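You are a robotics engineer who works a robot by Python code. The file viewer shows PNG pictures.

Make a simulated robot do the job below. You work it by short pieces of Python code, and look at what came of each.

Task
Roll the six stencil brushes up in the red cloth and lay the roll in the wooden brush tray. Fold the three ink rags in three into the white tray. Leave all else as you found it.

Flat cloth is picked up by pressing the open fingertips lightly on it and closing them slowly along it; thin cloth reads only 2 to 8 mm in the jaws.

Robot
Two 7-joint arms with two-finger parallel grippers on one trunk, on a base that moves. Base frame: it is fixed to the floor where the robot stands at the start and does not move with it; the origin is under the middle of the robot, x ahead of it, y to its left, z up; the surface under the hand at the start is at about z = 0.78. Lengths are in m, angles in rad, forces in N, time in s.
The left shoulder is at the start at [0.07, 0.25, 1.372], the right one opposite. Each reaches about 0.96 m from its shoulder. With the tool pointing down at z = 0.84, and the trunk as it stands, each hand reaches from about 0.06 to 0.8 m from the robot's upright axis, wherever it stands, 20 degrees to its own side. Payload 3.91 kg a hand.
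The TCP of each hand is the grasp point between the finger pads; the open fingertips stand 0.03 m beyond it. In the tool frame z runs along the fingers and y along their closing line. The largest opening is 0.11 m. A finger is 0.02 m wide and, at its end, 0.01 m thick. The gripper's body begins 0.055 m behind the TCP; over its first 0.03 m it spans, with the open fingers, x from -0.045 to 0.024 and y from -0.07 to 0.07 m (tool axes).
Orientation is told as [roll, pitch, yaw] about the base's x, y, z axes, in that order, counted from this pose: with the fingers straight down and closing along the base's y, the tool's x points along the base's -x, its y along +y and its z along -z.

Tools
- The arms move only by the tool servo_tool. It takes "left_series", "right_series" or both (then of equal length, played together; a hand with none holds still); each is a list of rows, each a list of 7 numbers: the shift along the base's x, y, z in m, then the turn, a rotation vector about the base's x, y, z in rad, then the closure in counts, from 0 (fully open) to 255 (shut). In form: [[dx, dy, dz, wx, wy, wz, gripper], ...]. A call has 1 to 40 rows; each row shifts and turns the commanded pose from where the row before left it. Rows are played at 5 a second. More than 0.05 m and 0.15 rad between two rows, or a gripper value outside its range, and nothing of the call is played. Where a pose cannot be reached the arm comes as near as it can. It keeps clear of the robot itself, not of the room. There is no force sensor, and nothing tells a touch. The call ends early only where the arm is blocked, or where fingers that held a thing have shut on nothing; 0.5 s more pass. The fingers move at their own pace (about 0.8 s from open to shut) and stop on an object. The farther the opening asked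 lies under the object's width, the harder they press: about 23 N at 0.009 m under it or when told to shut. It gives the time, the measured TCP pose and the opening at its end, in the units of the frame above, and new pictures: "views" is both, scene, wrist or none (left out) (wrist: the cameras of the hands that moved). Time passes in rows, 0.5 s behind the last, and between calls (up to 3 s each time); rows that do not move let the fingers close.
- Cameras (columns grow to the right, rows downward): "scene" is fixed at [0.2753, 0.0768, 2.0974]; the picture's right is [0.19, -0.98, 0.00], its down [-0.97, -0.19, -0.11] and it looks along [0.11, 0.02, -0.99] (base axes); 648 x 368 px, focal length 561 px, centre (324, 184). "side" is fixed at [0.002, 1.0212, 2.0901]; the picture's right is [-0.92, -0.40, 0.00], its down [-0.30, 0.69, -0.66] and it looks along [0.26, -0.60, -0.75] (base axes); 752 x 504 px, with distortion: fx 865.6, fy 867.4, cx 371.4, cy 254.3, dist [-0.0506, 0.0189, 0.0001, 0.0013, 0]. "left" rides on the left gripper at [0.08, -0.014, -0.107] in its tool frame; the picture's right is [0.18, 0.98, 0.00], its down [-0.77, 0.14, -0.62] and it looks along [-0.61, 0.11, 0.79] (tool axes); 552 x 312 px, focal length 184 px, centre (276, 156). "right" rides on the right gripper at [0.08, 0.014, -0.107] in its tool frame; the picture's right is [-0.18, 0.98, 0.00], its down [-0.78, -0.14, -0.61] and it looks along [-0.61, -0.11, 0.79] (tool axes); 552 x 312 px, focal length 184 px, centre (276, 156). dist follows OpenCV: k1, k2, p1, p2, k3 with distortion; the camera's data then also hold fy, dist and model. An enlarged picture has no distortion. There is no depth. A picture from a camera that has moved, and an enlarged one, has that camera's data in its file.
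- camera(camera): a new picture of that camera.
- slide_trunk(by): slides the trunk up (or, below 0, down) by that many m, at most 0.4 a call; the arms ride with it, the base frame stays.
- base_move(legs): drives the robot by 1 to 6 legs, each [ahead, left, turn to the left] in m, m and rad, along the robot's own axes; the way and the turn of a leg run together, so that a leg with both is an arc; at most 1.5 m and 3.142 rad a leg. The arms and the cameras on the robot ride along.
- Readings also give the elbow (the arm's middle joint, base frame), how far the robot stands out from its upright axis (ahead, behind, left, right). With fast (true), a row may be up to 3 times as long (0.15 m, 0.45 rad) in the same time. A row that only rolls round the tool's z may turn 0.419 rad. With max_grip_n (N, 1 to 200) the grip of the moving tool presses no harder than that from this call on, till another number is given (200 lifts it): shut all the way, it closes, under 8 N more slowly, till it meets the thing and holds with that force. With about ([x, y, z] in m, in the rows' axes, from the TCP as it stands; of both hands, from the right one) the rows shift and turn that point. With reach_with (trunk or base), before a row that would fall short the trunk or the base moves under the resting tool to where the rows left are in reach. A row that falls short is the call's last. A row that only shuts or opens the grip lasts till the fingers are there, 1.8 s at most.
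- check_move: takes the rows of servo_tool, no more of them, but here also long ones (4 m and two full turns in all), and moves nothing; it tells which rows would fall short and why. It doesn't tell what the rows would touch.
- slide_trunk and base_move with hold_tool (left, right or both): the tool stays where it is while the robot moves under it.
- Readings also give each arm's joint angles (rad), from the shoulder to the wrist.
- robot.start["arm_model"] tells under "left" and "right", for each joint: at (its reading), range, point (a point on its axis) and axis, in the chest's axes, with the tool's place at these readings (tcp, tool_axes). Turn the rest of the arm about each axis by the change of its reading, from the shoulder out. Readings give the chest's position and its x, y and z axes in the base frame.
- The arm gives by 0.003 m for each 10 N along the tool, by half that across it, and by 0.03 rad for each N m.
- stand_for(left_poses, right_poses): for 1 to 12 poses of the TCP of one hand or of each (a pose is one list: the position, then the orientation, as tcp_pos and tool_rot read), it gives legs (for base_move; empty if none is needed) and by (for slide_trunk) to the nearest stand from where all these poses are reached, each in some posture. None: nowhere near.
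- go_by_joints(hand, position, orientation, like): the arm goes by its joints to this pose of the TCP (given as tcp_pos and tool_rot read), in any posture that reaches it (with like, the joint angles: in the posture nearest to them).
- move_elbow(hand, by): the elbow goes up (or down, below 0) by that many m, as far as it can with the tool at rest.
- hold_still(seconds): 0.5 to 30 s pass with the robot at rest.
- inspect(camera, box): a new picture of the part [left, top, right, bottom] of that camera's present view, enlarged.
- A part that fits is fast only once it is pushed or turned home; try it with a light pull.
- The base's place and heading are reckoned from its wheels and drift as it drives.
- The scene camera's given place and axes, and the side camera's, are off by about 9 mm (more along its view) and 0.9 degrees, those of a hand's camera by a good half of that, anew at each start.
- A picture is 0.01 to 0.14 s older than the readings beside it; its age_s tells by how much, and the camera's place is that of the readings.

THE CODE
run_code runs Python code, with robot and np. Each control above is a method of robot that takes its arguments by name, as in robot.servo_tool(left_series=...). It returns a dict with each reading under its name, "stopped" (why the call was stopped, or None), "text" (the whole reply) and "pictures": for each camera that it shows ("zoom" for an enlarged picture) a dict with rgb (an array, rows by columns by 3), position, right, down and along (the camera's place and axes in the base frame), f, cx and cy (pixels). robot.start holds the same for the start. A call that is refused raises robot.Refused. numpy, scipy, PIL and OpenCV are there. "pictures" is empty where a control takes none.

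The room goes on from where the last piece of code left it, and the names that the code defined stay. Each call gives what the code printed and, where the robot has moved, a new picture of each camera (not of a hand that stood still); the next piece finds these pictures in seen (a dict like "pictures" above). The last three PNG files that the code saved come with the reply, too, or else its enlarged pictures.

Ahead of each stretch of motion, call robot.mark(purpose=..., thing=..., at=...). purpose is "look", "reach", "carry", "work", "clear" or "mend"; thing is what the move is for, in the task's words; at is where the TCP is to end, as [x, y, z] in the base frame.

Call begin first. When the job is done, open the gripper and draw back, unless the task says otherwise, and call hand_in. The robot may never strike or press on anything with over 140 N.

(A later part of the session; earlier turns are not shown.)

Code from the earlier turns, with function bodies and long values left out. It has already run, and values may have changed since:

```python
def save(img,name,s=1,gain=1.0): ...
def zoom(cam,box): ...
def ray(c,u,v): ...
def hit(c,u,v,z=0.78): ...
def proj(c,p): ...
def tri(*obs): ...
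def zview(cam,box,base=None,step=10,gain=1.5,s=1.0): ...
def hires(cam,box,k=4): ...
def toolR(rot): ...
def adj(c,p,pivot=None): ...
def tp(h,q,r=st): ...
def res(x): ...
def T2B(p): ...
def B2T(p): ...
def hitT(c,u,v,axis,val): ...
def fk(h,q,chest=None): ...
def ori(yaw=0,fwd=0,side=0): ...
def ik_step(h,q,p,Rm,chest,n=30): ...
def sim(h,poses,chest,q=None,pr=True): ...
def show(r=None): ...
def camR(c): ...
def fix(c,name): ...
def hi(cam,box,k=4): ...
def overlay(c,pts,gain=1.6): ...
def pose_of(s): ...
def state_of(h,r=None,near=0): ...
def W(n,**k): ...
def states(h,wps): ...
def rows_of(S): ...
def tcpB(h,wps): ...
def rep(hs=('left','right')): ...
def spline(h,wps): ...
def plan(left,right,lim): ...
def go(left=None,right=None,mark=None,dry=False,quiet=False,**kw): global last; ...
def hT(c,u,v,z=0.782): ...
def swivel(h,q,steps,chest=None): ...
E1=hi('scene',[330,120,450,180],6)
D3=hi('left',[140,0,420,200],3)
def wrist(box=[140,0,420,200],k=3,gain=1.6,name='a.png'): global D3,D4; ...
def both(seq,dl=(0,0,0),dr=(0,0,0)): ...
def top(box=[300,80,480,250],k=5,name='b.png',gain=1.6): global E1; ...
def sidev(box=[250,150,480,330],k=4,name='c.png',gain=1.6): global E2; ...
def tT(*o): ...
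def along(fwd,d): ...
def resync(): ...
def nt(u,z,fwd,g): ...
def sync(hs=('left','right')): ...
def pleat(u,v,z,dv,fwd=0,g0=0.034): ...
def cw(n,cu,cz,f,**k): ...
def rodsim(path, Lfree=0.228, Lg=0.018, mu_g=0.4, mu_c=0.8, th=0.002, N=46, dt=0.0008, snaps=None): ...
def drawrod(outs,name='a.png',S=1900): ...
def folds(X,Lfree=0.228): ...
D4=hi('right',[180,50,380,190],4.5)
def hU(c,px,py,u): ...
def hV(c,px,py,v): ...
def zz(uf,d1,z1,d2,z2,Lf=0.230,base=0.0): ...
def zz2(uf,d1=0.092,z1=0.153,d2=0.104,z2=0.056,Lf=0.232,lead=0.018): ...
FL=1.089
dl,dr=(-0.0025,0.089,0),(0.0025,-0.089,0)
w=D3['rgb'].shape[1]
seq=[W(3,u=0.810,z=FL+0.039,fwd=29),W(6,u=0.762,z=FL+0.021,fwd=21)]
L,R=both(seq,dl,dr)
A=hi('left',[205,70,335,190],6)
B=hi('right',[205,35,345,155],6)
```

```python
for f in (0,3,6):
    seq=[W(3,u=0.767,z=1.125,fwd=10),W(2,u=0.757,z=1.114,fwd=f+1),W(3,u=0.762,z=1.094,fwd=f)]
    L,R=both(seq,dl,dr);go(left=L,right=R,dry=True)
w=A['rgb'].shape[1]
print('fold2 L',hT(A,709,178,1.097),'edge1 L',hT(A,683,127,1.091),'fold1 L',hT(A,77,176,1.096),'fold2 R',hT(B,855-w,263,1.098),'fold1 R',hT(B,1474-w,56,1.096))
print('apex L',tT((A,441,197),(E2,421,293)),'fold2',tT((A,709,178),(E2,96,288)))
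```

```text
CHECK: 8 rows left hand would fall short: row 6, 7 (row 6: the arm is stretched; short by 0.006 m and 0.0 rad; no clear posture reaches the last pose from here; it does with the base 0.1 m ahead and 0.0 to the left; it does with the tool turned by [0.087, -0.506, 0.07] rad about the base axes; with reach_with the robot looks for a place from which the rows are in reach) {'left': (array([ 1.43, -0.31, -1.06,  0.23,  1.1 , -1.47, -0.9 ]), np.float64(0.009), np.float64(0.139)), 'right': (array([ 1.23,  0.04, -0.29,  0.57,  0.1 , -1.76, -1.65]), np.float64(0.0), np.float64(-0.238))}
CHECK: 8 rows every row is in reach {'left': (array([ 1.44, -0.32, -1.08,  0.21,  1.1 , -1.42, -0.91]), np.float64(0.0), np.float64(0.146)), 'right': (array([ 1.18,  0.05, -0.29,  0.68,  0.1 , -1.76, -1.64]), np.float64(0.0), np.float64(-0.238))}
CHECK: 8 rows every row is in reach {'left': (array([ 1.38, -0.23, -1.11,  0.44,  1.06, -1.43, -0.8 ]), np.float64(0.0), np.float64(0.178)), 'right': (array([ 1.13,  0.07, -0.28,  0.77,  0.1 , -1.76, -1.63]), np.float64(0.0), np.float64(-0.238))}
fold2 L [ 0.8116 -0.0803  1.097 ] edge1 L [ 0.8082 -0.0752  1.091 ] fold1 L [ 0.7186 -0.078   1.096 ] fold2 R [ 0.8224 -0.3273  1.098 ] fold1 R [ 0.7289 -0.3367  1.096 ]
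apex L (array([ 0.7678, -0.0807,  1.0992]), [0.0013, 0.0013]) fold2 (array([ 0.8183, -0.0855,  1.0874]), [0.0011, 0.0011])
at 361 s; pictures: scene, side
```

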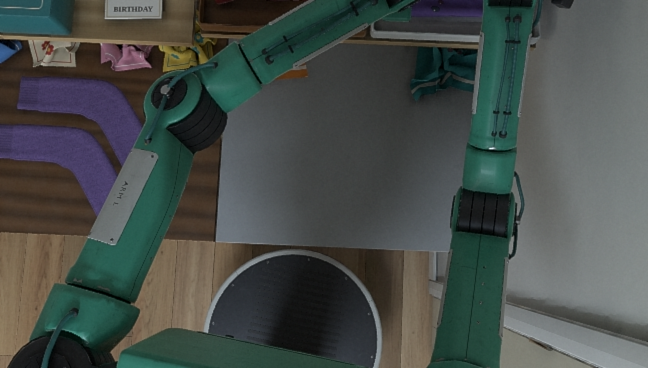

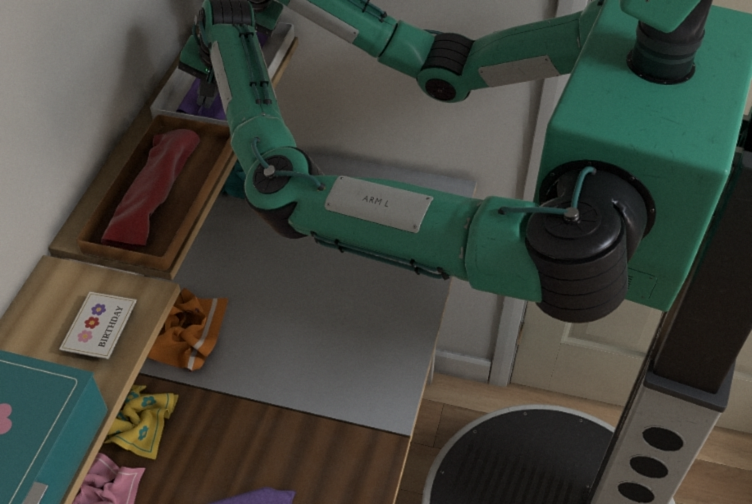

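```python
seq=[W(3,u=0.763,z=1.126,fwd=13),W(3,u=0.743,z=1.117,fwd=4),W(3,u=0.750,z=1.099,fwd=1.5)]
L,R=both(seq,dl,dr);go(left=L,right=R,dry=True)
go(left=L,right=R,mark=('work','purple ink rag'))
A=hi('left',[205,50,345,190],5.6);B=hi('right',[205,35,345,175],5.6);save(np.hstack([A['rgb'],B['rgb']]),'a.png',1,2.3)
sidev([160,70,250,135],10,gain=2.3)
```

```text
CHECK: 9 rows every row is in reach {'left': (array([ 1.41, -0.26, -1.08,  0.37,  1.1 , -1.48, -0.83]), np.float64(0.0), np.float64(0.168)), 'right': (array([ 1.16,  0.06, -0.29,  0.74,  0.1 , -1.83, -1.64]), np.float64(0.0), np.float64(-0.239))}
t=363.5 left tip [ 0.7493 -0.1038  1.0986] ang [-90.    1.5  -7.8] open 0.0025 err mm [ 1.8 -1.8 -0.4] elbow [0.45 0.17 1.32] q [ 1.4  -0.26 -1.07  0.36  1.09 -1.49 -0.83] chest 1.3711
t=363.5 right tip [ 0.7528 -0.2796  1.0988] ang [ 90.1   1.8 -11.2] open 0.0025 err mm [ 0.3  0.4 -0.2] elbow [ 0.38 -0.22  1.22] q [ 1.15  0.07 -0.29  0.77  0.1  -1.84 -1.64] chest 1.3711
at 364 s; pictures: scene, right, left, side, a.png, c.png
```

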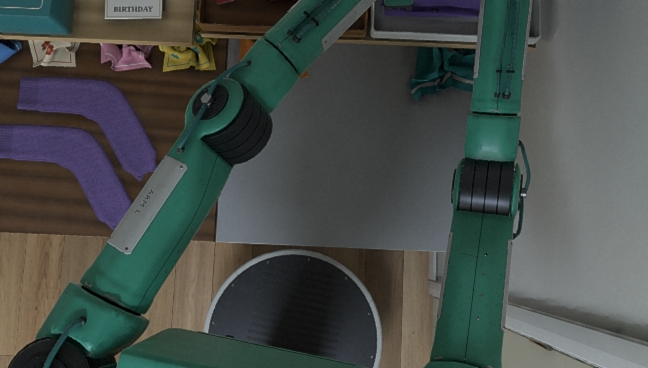

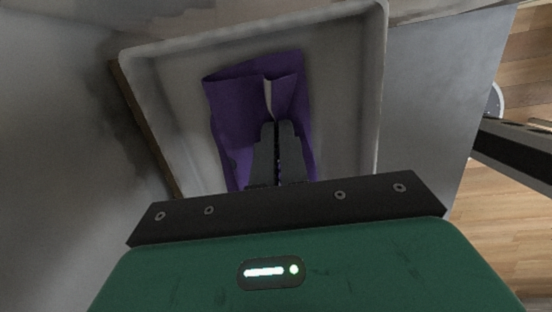

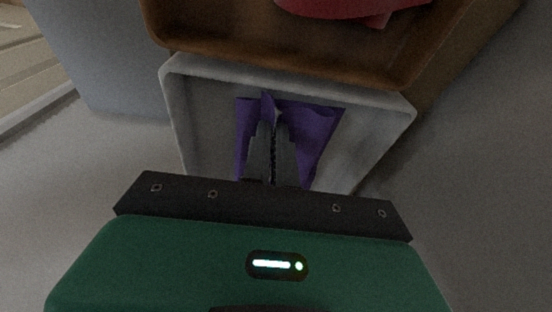

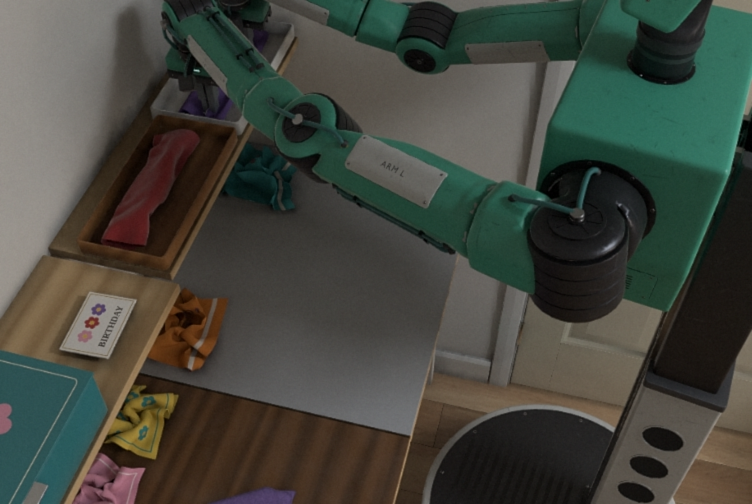

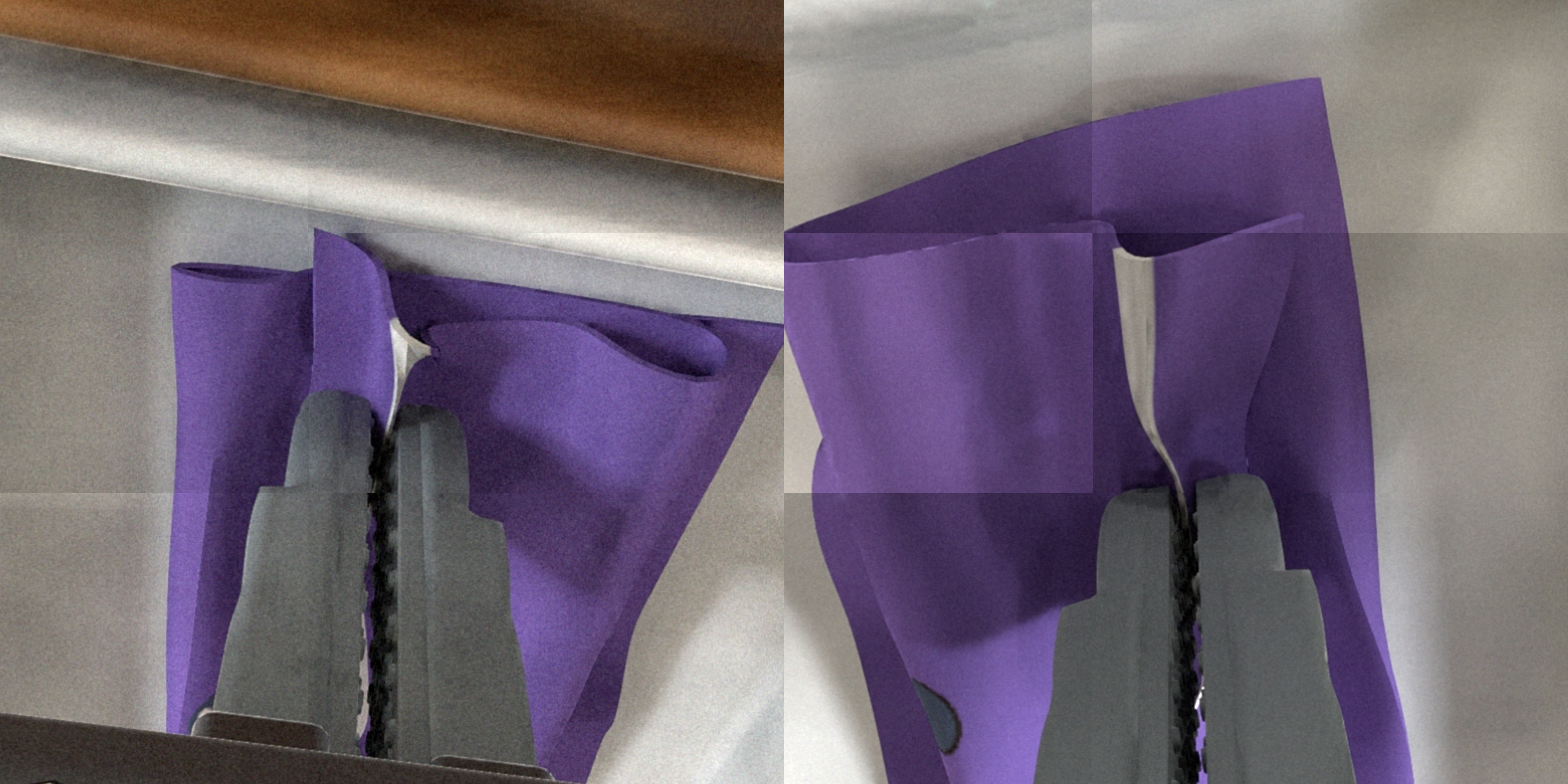

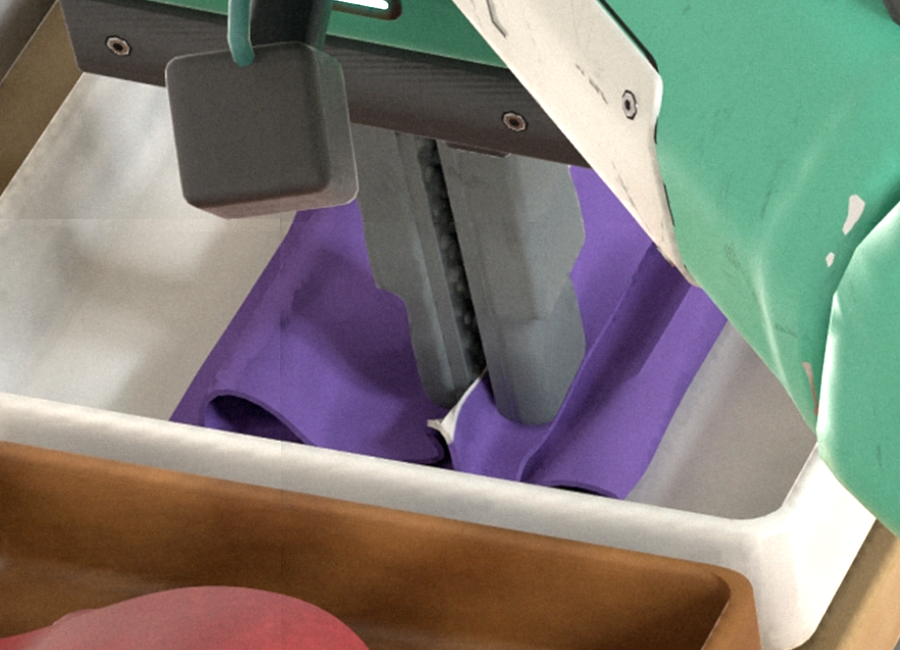

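```python
go(left=[W(3,z=1.0920,du=0.001,fwd=0.7)],right=[W(3,z=1.0920,du=0.001,fwd=0.3)],mark=('work','purple ink rag'))
```

```text
t=364.5 left tip [ 0.7499 -0.104   1.0975] ang [-90.1   1.   -7.9] open 0.0025 err mm [ 1.4 -2.   5.5] elbow [0.45 0.15 1.33] q [ 1.44 -0.32 -1.06  0.22  1.1  -1.46 -0.9 ] chest 1.3715
t=364.5 right tip [ 0.7533 -0.2798  1.0979] ang [ 90.    0.5 -11.1] open 0.0025 err mm [-0.2  0.2  5.9] elbow [ 0.39 -0.22  1.23] q [ 1.18  0.06 -0.3   0.7   0.1  -1.82 -1.64] chest 1.3715
at 364 s; pictures: scene, side
```

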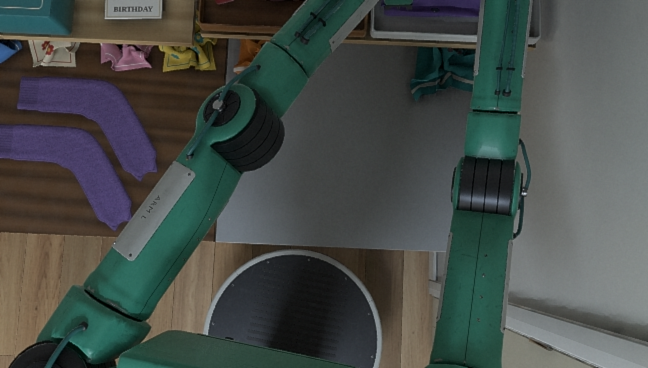

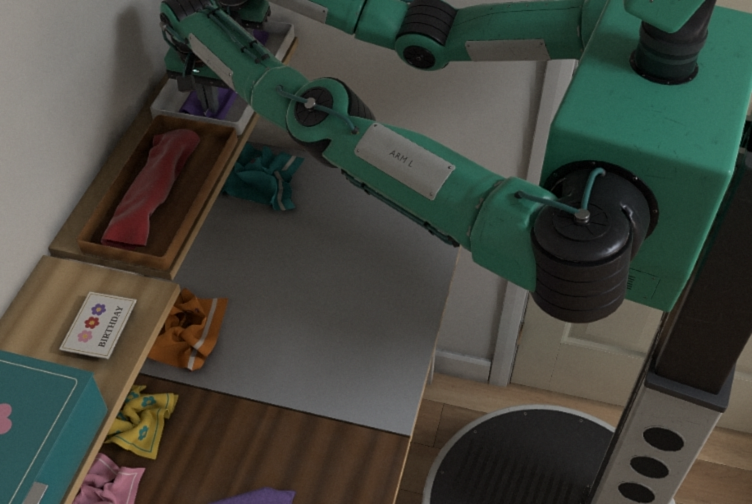

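```python
L=[W(1,z=1.0958,fwd=0.7),W(6,g=0.034,du=-0.006),W(3,z=1.125,du=-0.003,g=0.036,fwd=4),W(4,u=0.715,z=1.165,fwd=22)]
R=[W(1,z=1.0962,fwd=0.3),W(6,g=0.034,du=-0.006),W(3,z=1.125,du=-0.003,g=0.036,fwd=4),W(4,u=0.720,z=1.165,fwd=22)]
go(left=L,right=R,mark=('clear','purple ink rag'))
wrist([170,0,400,190],3.4,2.0);sidev([140,0,310,140],5.5,gain=2)
```

```text
t=368.5 left tip [ 0.7151 -0.1022  1.1642] ang [-90.   21.9  -7.7] open 0.034 err mm [ 0.1 -0.2 -0.8] elbow [0.48 0.26 1.29] q [ 1.35 -0.01 -1.19  1.12  0.89 -1.53 -0.41] chest 1.3713
t=368.5 right tip [ 0.7203 -0.2797  1.1648] ang [ 89.8  22.2 -10.9] open 0.037 err mm [ 0.3  0.3 -0.2] elbow [ 0.33 -0.25  1.15] q [ 0.92  0.14 -0.21  1.38  0.1  -1.87 -1.58] chest 1.3713
at 368 s; pictures: scene, right, left, side, a.png, c.png
```

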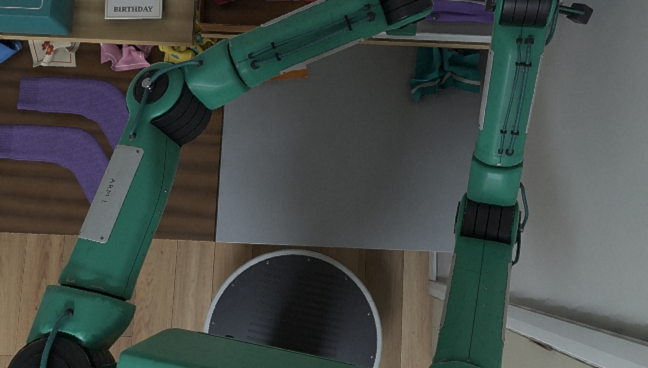

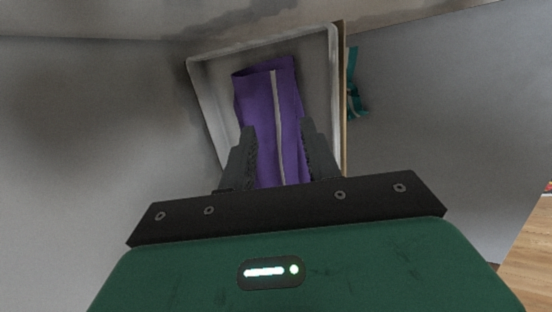

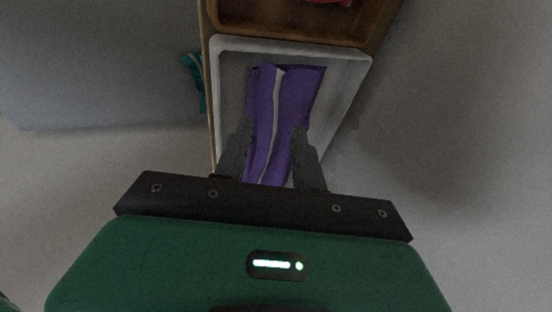

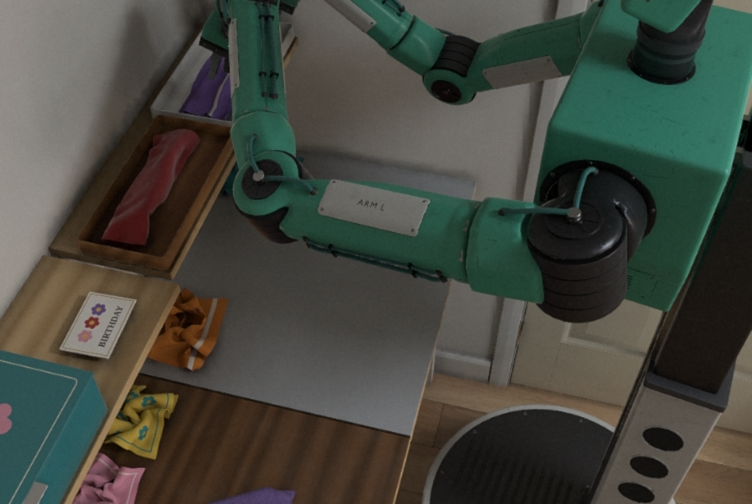

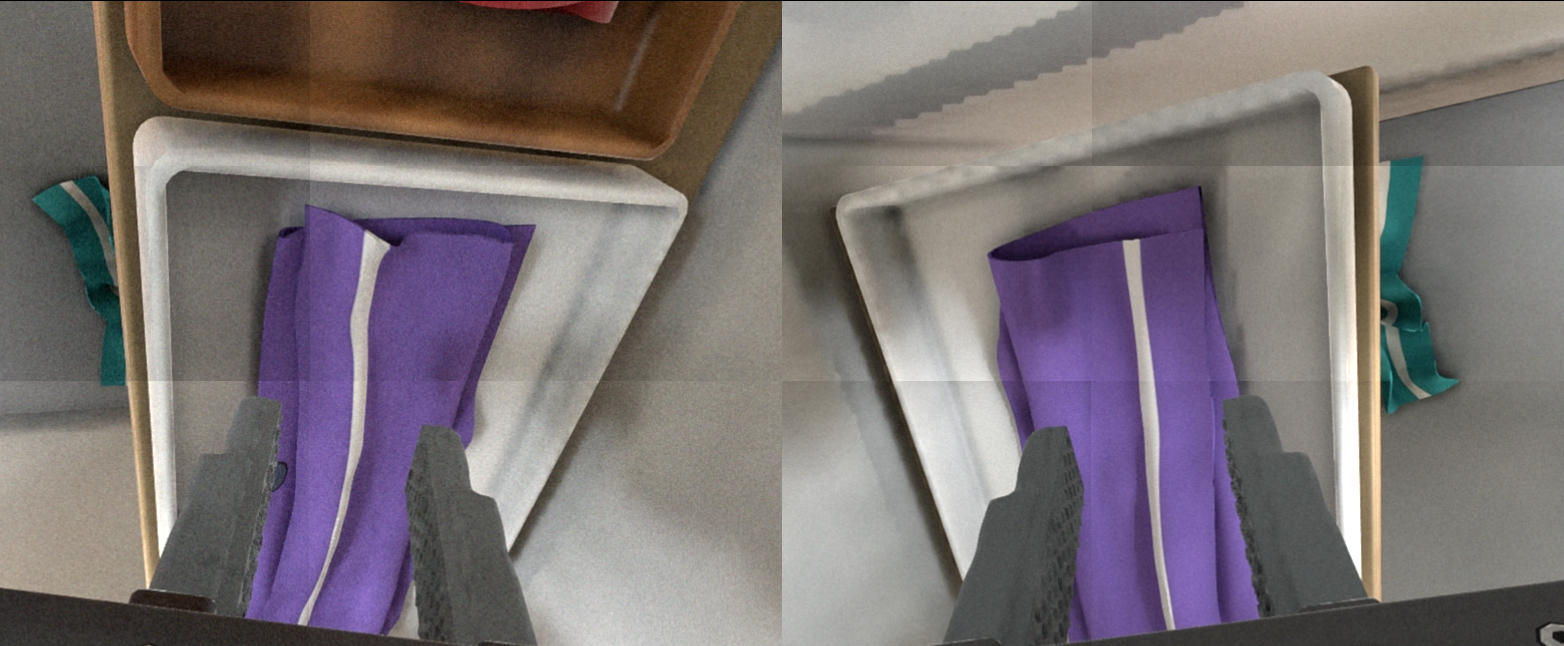

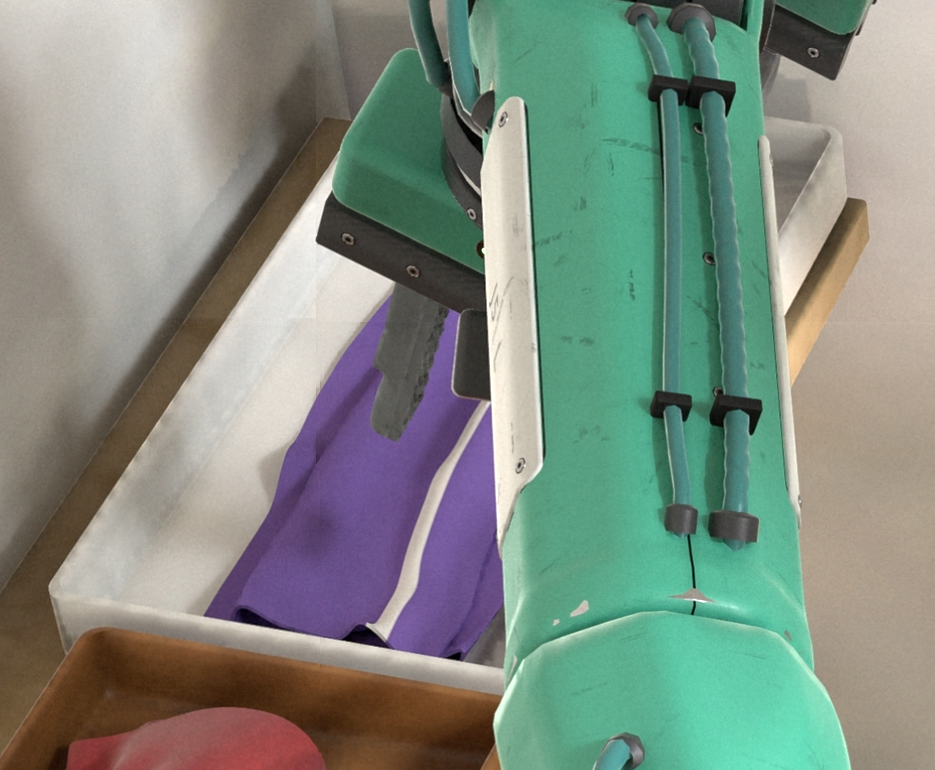

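```python
w=D3['rgb'].shape[1]
for n,p,z in [('fold1',(277,233),1.098),('fold1',(258,390),1.098),('top edge',(306,206),1.102),('top edge',(296,390),1.102),('top edge',(268,600),1.102),('fold2',(512,238),1.102),('fold2',(460,410),1.102),('edge1',(535,226),1.094),('edge1',(473,430),1.094)]: print('L',n,hT(D3,*p,z))
for n,p,z in [('fold1',(1199,187),1.098),('fold1',(1237,385),1.098),('top edge',(1202,229),1.104),('top edge',(1213,400),1.102),('top edge',(1218,600),1.102),('fold2',(988,255),1.102),('fold2',(1030,425),1.102),('edge1',(997,360),1.094)]: print('R',n,hT(D4,p[0]-w,p[1],z))
```

```text
L fold1 [ 0.7137 -0.0779  1.098 ]
L fold1 [ 0.7113 -0.1318  1.098 ]
L top edge [ 0.7201 -0.0686  1.102 ]
L top edge [ 0.7237 -0.1299  1.102 ]
L top edge [ 0.7224 -0.2519  1.102 ]
L fold2 [ 0.7917 -0.0755  1.102 ]
L fold2 [ 0.795  -0.1447  1.102 ]
L edge1 [ 0.8054 -0.0745  1.094 ]
L edge1 [ 0.8119 -0.163   1.094 ]
R fold1 [ 0.724  -0.3347  1.098 ]
R fold1 [ 0.7191 -0.2747  1.098 ]
R top edge [ 0.7225 -0.3236  1.104 ]
R top edge [ 0.7267 -0.2712  1.102 ]
R top edge [ 0.7357 -0.1888  1.102 ]
R fold2 [ 0.8028 -0.3276  1.102 ]
R fold2 [ 0.8044 -0.265   1.102 ]
R edge1 [ 0.8181 -0.2898  1.094 ]
at 368 s; pictures: none, as the robot has not moved
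```

```python
top([395,35,505,115],8,gain=2.2)
```

```text
at 368 s; pictures: b.png
```

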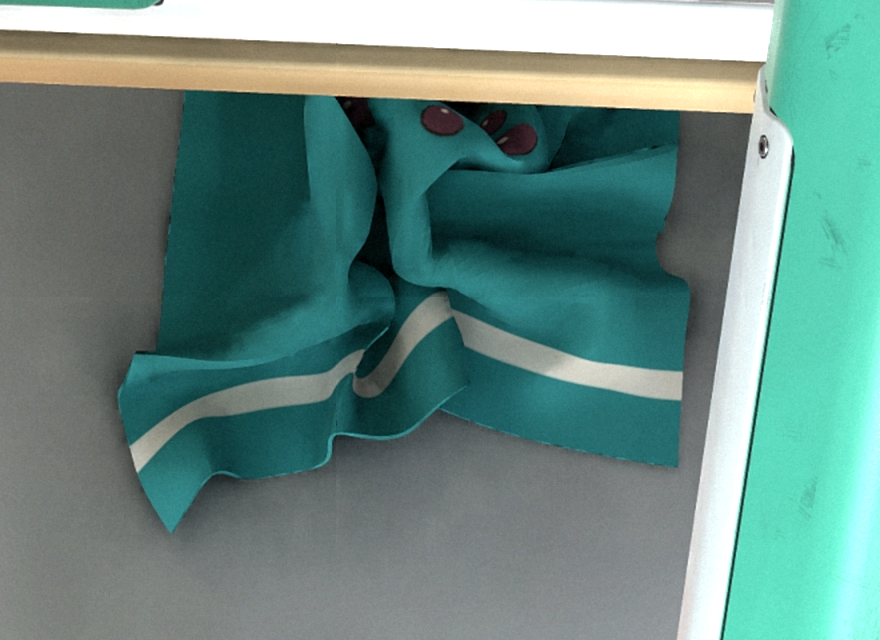

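```python
for p in [(172,532),(140,472),(215,474),(325,465),(677,466),(560,446),(445,412),(682,385)]: print(p,hT(E1,*p,0.783))
L=[W(3,u=0.645,v=-0.105,z=1.175,fwd=33,g=0.025),W(7,u=0.585,v=-0.130,z=0.96,fwd=35,g=0.0,side=-10),W(5,u=0.612,v=-0.160,z=0.845),W(3,u=0.645,v=-0.168,z=0.816)]
R=[W(3,u=0.650,v=-0.279,z=1.175,fwd=33,g=0.025,side=-13),W(7,u=0.595,v=-0.285,z=0.96,fwd=35,g=0.0,side=-16),W(5,u=0.630,v=-0.296,z=0.845),W(3,u=0.668,v=-0.298,z=0.812)]
go(left=L,right=R,dry=True)
```

```text
(172, 532) [ 0.6435 -0.1836  0.783 ]
(140, 472) [ 0.6616 -0.1737  0.783 ]
(215, 474) [ 0.6618 -0.1961  0.783 ]
(325, 465) [ 0.6658 -0.2291  0.783 ]
(677, 466) [ 0.6694 -0.3345  0.783 ]
(560, 446) [ 0.6743 -0.2994  0.783 ]
(445, 412) [ 0.6835 -0.2649  0.783 ]
(682, 385) [ 0.6945 -0.336   0.783 ]
CHECK: 18 rows every row is in reach {'left': (array([ 0.92, -0.25, -1.58,  0.69,  0.37, -0.89, -0.07]), np.float64(0.0), np.float64(0.183)), 'right': (array([ 0.39,  0.17, -0.25,  1.2 , -0.1 , -0.97, -1.37]), np.float64(0.0), np.float64(-0.264))}
at 368 s; pictures: scene, side
```

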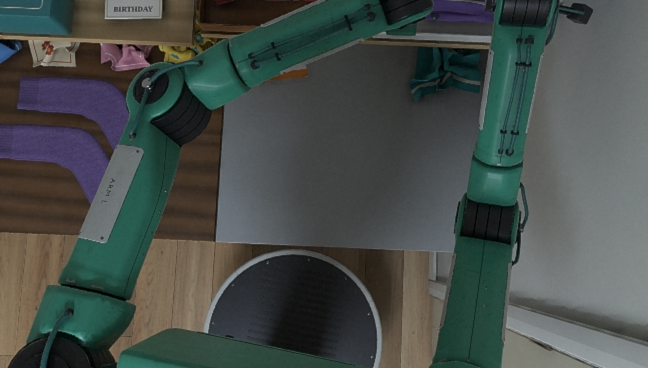

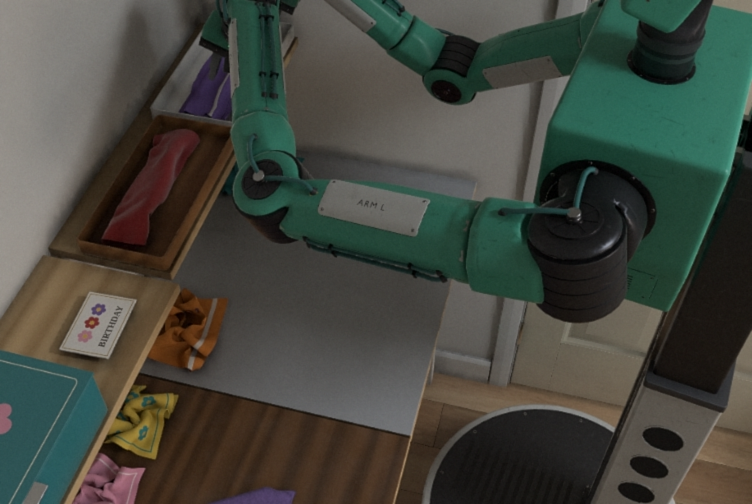

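```python
L=[W(3,u=0.645,v=-0.105,z=1.175,fwd=33,g=0.025),W(7,u=0.585,v=-0.135,z=0.96,fwd=35,g=0.0,side=-14),W(5,u=0.608,v=-0.168,z=0.845,side=-16),W(3,u=0.635,v=-0.178,z=0.816)]
R=[W(3,u=0.650,v=-0.279,z=1.175,fwd=33,g=0.025,side=-13),W(7,u=0.595,v=-0.287,z=0.96,fwd=35,g=0.0,side=-17),W(5,u=0.630,v=-0.299,z=0.845,side=-19),W(3,u=0.666,v=-0.302,z=0.812)]
go(left=L,right=R,mark=('reach','teal ink rag'))
wrist([170,40,420,190],3.1,2.2);sidev([210,120,330,230],8,gain=2)
```

```text
t=372.5 left tip [ 0.6353 -0.1786  0.8152] ang [-90.   34.8 -15.6] open 0.0 err mm [ 0.3 -0.6 -0.8] elbow [0.39 0.2  1.13] q [ 0.9  -0.2  -1.57  0.77  0.35 -0.82 -0.06] chest 1.3715
t=372.5 right tip [ 0.6655 -0.3015  0.8116] ang [ 90.  35. -19.] open 0.0 err mm [-0.5  0.5 -0.4] elbow [ 0.17 -0.23  1.01] q [ 0.39  0.17 -0.27  1.21 -0.17 -0.98 -1.32] chest 1.3715
at 372 s; pictures: scene, right, left, side, a.png, c.png
```

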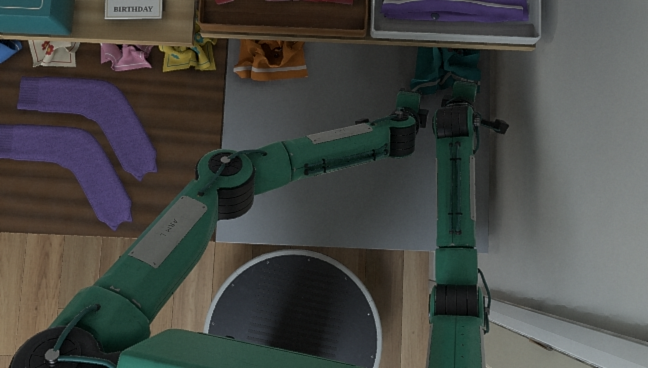

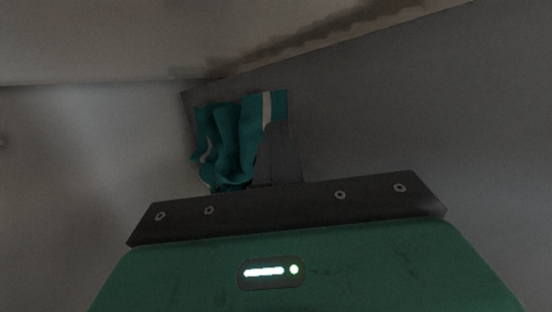

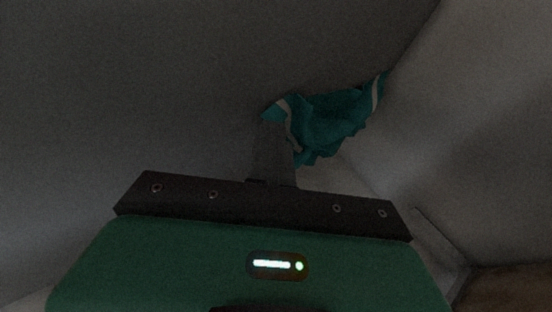

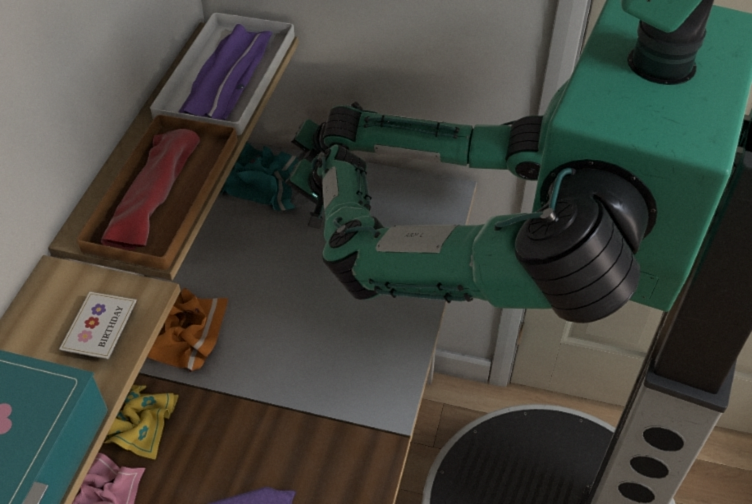

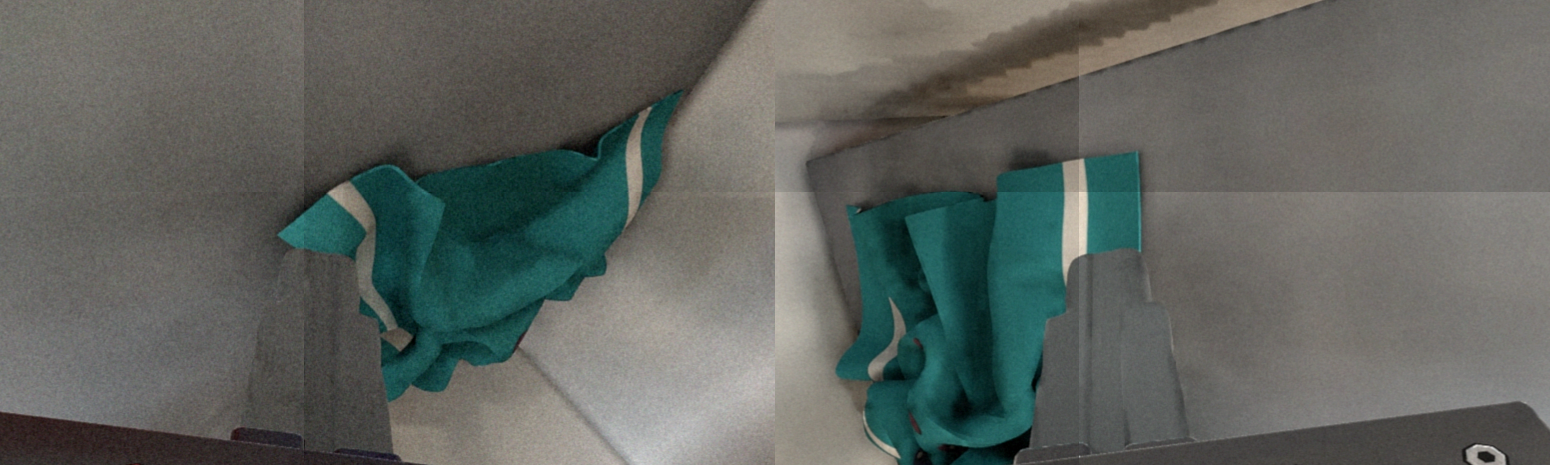

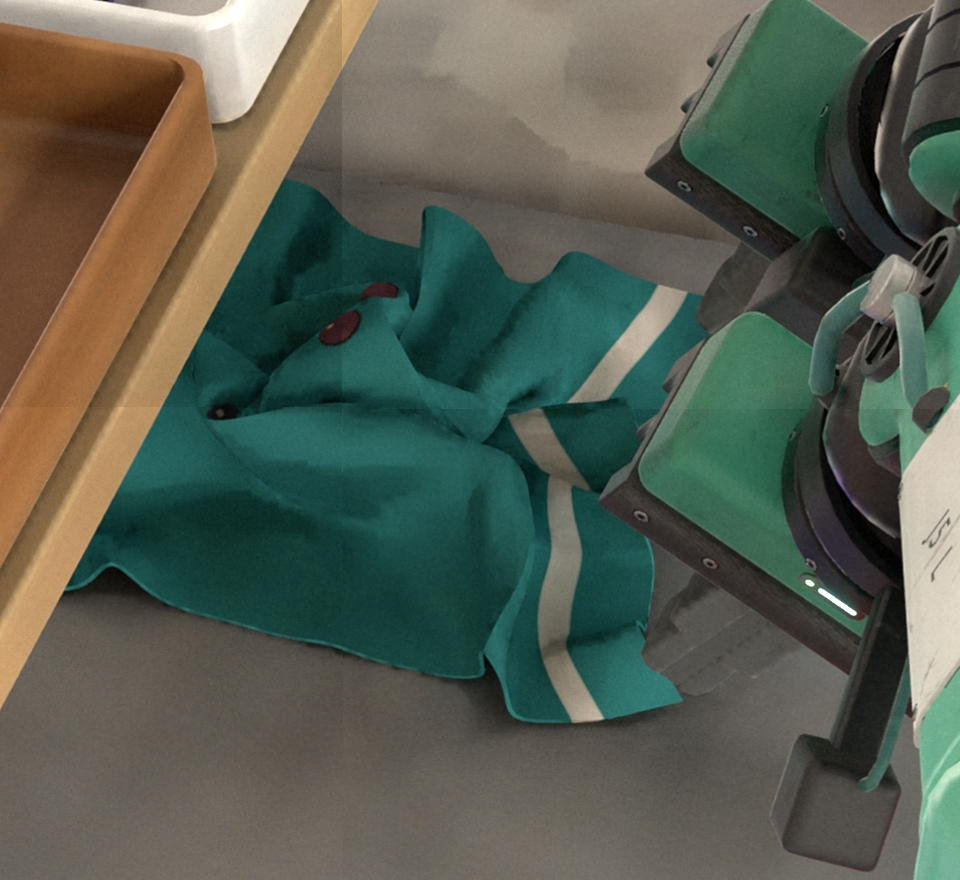

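```python
w=D3['rgb'].shape[1]
print('corner',tT((D3,278,235),(E2,682,700)),hT(D3,278,235,0.783))
print('stripe',tT((D3,340,187),(E2,587,721)),hT(D3,340,187,0.783),hT(D3,375,222,0.783),hT(D3,300,248,0.783))
print('R corner',hT(D4,1139-w,151,0.782),'edge',hT(D4,1141-w,248,0.782),'stripe',hT(D4,1075-w,250,0.782))
```

```text
corner (array([ 0.6429, -0.187 ,  0.7838]), [0.0034, 0.0034]) [ 0.6432 -0.1922  0.783 ]
stripe (array([ 0.6684, -0.18  ,  0.7771]), [0.0033, 0.0033]) [ 0.6647 -0.1788  0.783 ] [ 0.6851 -0.2001  0.783 ] [ 0.653  -0.2016  0.783 ]
R corner [ 0.6717 -0.334   0.782 ] edge [ 0.6761 -0.3051  0.782 ] stripe [ 0.7045 -0.3058  0.782 ]
at 372 s; pictures: none, as the robot has not moved
```

```python
sync()
L=[W(2,u=0.662,v=-0.1955,z=0.799,side=-17),W(2,u=0.665,z=0.7877),W(5,u=0.640,v=-0.135),W(6,u=0.597,v=-0.068),W(4,u=0.560,v=-0.056)]
R=[W(2,u=0.694,v=-0.305,z=0.799),W(2,u=0.696,z=0.7877),W(5,u=0.658,v=-0.285),W(6,u=0.600,v=-0.254),W(4,u=0.561,v=-0.252)]
go(left=L,right=R,mark=('work','teal ink rag'))
wrist([150,20,450,190],2.6,2.0);top([340,30,500,160],6,gain=2);sidev([190,120,390,300],4.5)
```

```text
CHECK: 19 rows left hand would fall short: row 2, 3, 4 (row 2: the arm would meet the robot's body; short by 0.005 m and 0.0 rad; another posture of the arm reaches the last pose; with reach_with the robot looks for a place from which the rows are in reach) {'left': (array([ 0.79,  0.17, -1.62,  1.33,  0.15, -0.95,  0.13]), np.float64(0.0), np.float64(0.13)), 'right': (array([ 0.11,  0.17, -0.29,  1.5 , -0.27, -1.03, -1.24]), np.float64(0.0), np.float64(-0.229))}
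Traceback (most recent call last):
  File "code147", line 4, in <module>
    go(left=L,right=R,mark=('work','teal ink rag'))
    ~~^^^^^^^^^^^^^^^^^^^^^^^^^^^^^^^^^^^^^^^^^^^^^
  File "code18", line 48, in go
    raise RuntimeError('not played')
RuntimeError: not played
at 372 s; pictures: scene, side
```

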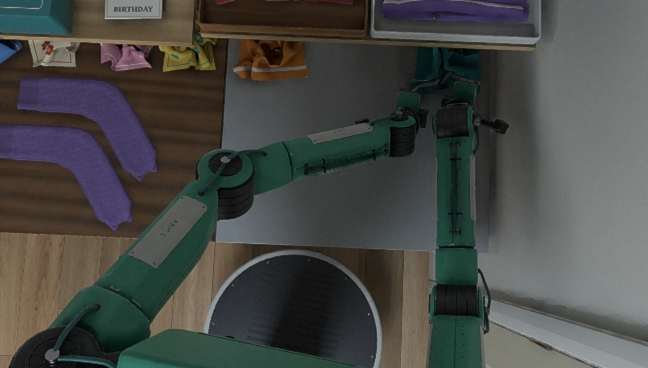

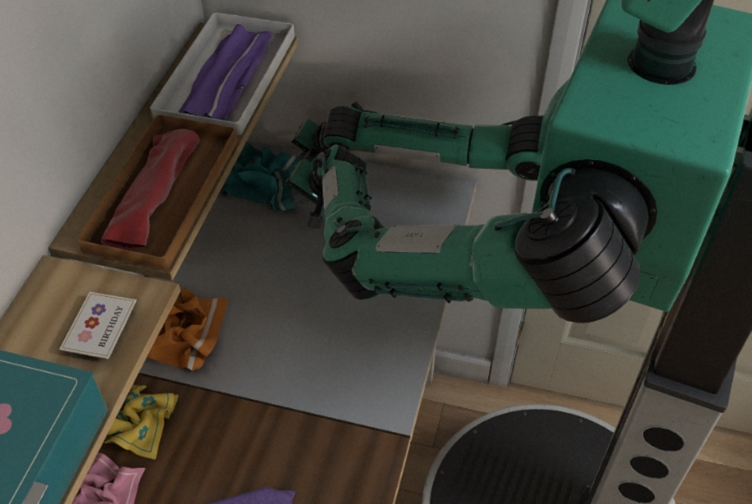

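```python
L=[W(2,u=0.662,v=-0.1955,z=0.800,side=-25),W(2,u=0.665,z=0.7885),W(5,u=0.640,v=-0.135),W(6,u=0.597,v=-0.068),W(4,u=0.560,v=-0.056)]
go(left=L,right=R,mark=('work','teal ink rag'))
wrist([150,20,450,190],2.6,2.0);top([340,30,500,160],6,gain=2);sidev([190,120,390,300],4.5)
```

```text
t=376.7 left tip [ 0.5609 -0.0557  0.7908] ang [-89.6  35.4 -25.1] open 0.0 err mm [0.9 0.3 2.3] elbow [0.37 0.38 1.08] q [ 0.73  0.24 -1.54  1.36  0.09 -0.79  0.08] chest 1.3727
t=376.7 right tip [ 0.5614 -0.2513  0.7893] ang [ 90.   35.1 -19. ] open 0.0 err mm [0.4 0.7 1.6] elbow [ 0.07 -0.21  0.98] q [ 0.11  0.17 -0.28  1.5  -0.27 -1.03 -1.24] chest 1.3727
at 377 s; pictures: scene, right, left, side, a.png, b.png, c.png
```

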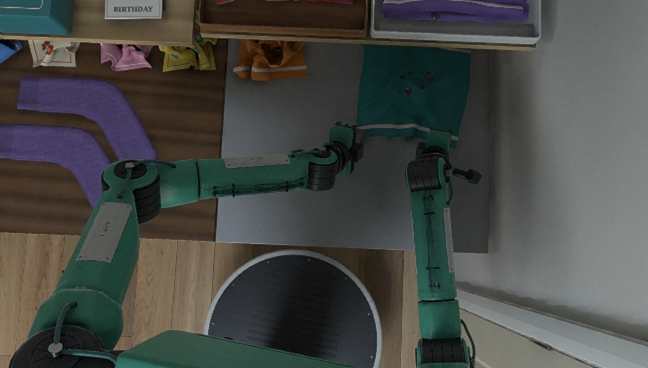

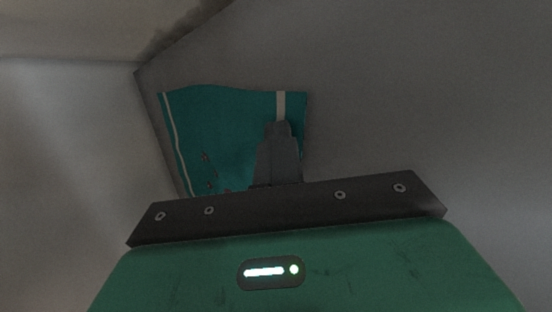

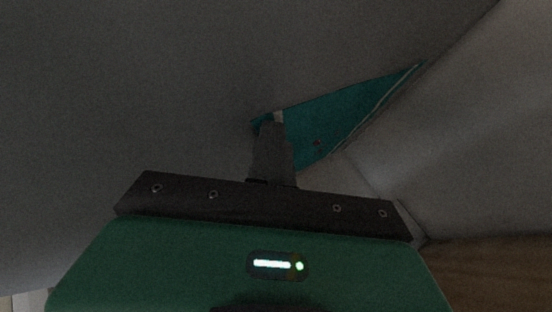

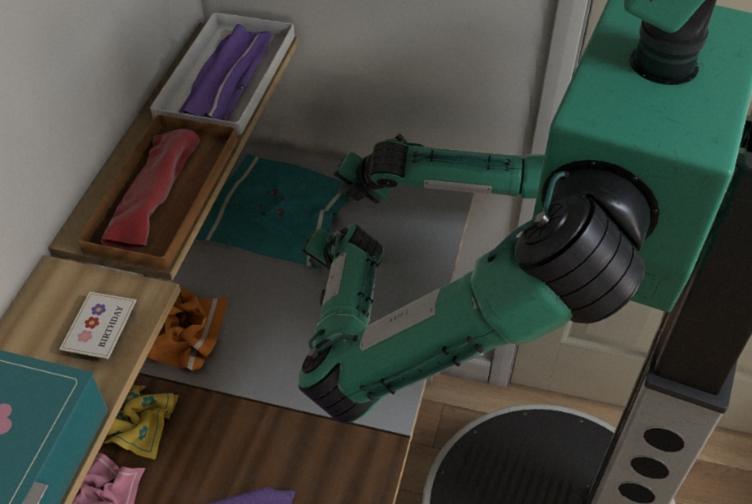

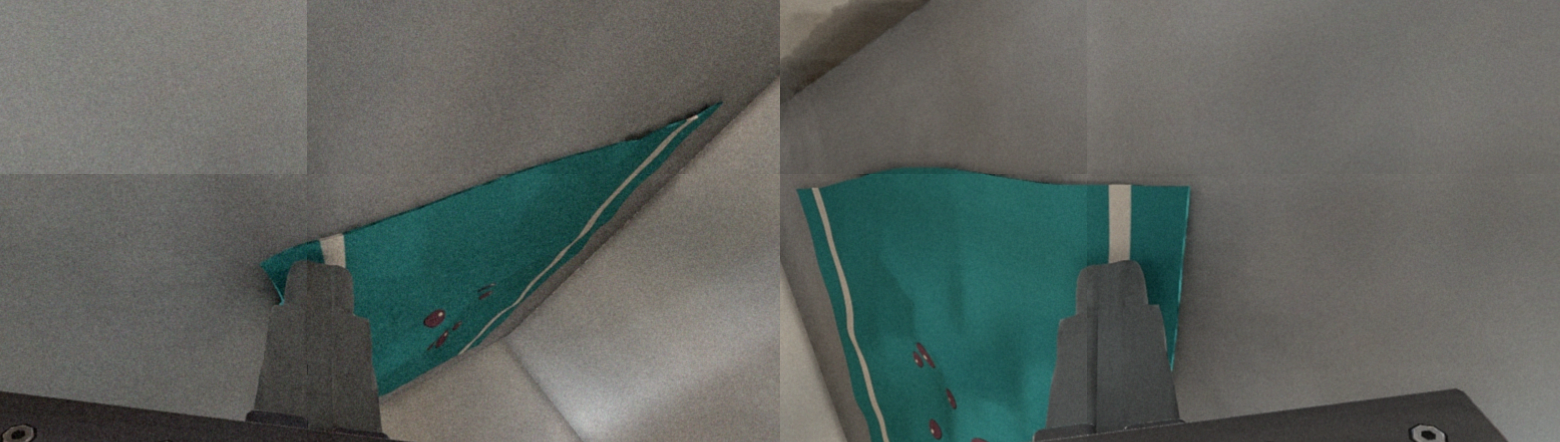

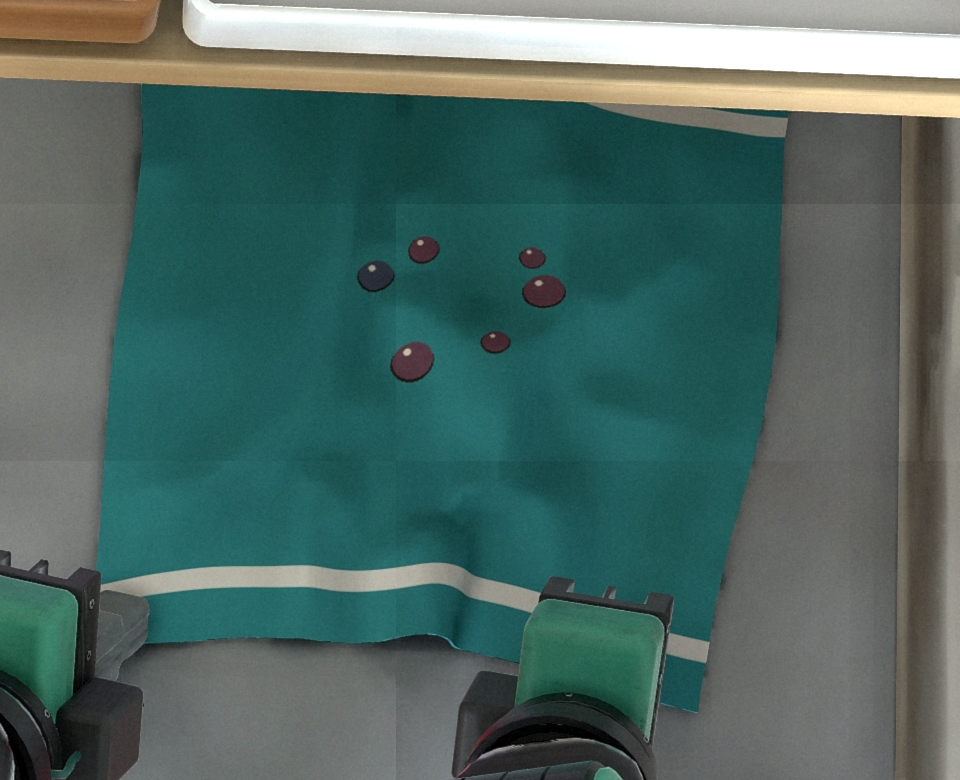

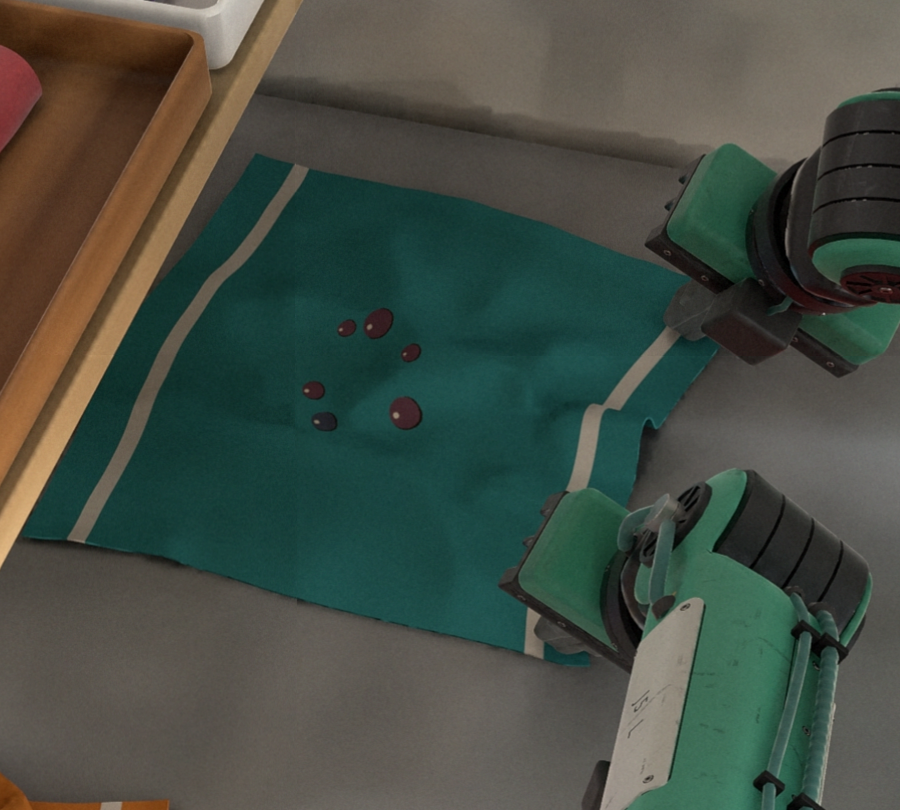

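```python
w=D3['rgb'].shape[1]
print('NL',hT(D3,262,265,0.783),hT(E2,590,662,0.783),'FL',hT(E2,22,536,0.782),hT(D3,722,102,0.782),'FR',hT(E2,255,154,0.782),'NR',hT(D4,1189-w,187,0.782),hT(E1,698,712,0.782))
for p in [(150,642),(200,640),(260,638),(350,641),(430,634),(460,648),(518,662),(662,706)]: print('edge',hT(E1,*p,0.782))
print('R edge',hT(D4,1183-w,270,0.782),hT(D4,1176-w,350,0.782))
for p in [(143,88),(110,380),(99,560),(788,115),(775,360),(712,630)]: print('side',hT(E1,*p,0.782))
```

```text
NL [ 0.5445 -0.044   0.783 ] [ 0.5448 -0.0398  0.783 ] FL [ 0.8151 -0.0489  0.782 ] [ 0.8107 -0.0537  0.782 ] FR [ 0.7994 -0.3155  0.782 ] NR [ 0.5345 -0.2788  0.782 ] [ 0.5325 -0.2801  0.782 ]
edge [ 0.5526 -0.0628  0.782 ]
edge [ 0.5542 -0.0826  0.782 ]
edge [ 0.5559 -0.1063  0.782 ]
edge [ 0.556 -0.142  0.782]
edge [ 0.56   -0.1737  0.782 ]
edge [ 0.5547 -0.1856  0.782 ]
edge [ 0.55   -0.2087  0.782 ]
edge [ 0.5344 -0.2659  0.782 ]
R edge [ 0.5396 -0.2552  0.782 ] [ 0.5458 -0.2286  0.782 ]
side [ 0.7807 -0.0535  0.782 ]
side [ 0.6588 -0.0438  0.782 ]
side [ 0.5851 -0.0416  0.782 ]
side [ 0.7789 -0.3143  0.782 ]
side [ 0.6768 -0.3097  0.782 ]
side [ 0.5657 -0.2854  0.782 ]
at 377 s; pictures: none, as the robot has not moved
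```

```python
L=[W(2,z=0.805,g=0.012,fwd=31,side=-23),W(5,u=0.576,v=-0.079,z=0.803,fwd=0,side=-7,yaw=-85,g=0.036)]
R=[W(2,z=0.804,g=0.012,fwd=31,side=-17),W(5,u=0.567,v=-0.241,z=0.803,fwd=0,side=-3,yaw=79,g=0.036)]
go(left=L,right=R,mark=('reach','teal ink rag'))
wrist([170,20,400,190],3.4,2.0)
```

```text
t=379.3 left tip [ 0.576  -0.0785  0.8027] ang [-85.    0.2  -6.9] open 0.0348 err mm [ 0.   0.5 -0.3] elbow [0.41 0.27 1.13] q [ 0.92 -0.03 -1.43  0.92  1.   -1.19 -0.35] chest 1.3716
t=379.3 right tip [ 0.5676 -0.2418  0.8027] ang [79.1 -0.  -3.3] open 0.035 err mm [ 0.6 -0.8 -0.3] elbow [ 0.19 -0.21  1.02] q [ 0.43  0.11 -0.18  1.24  0.11 -1.64 -1.42] chest 1.3716
at 379 s; pictures: scene, right, left, side, a.png
```

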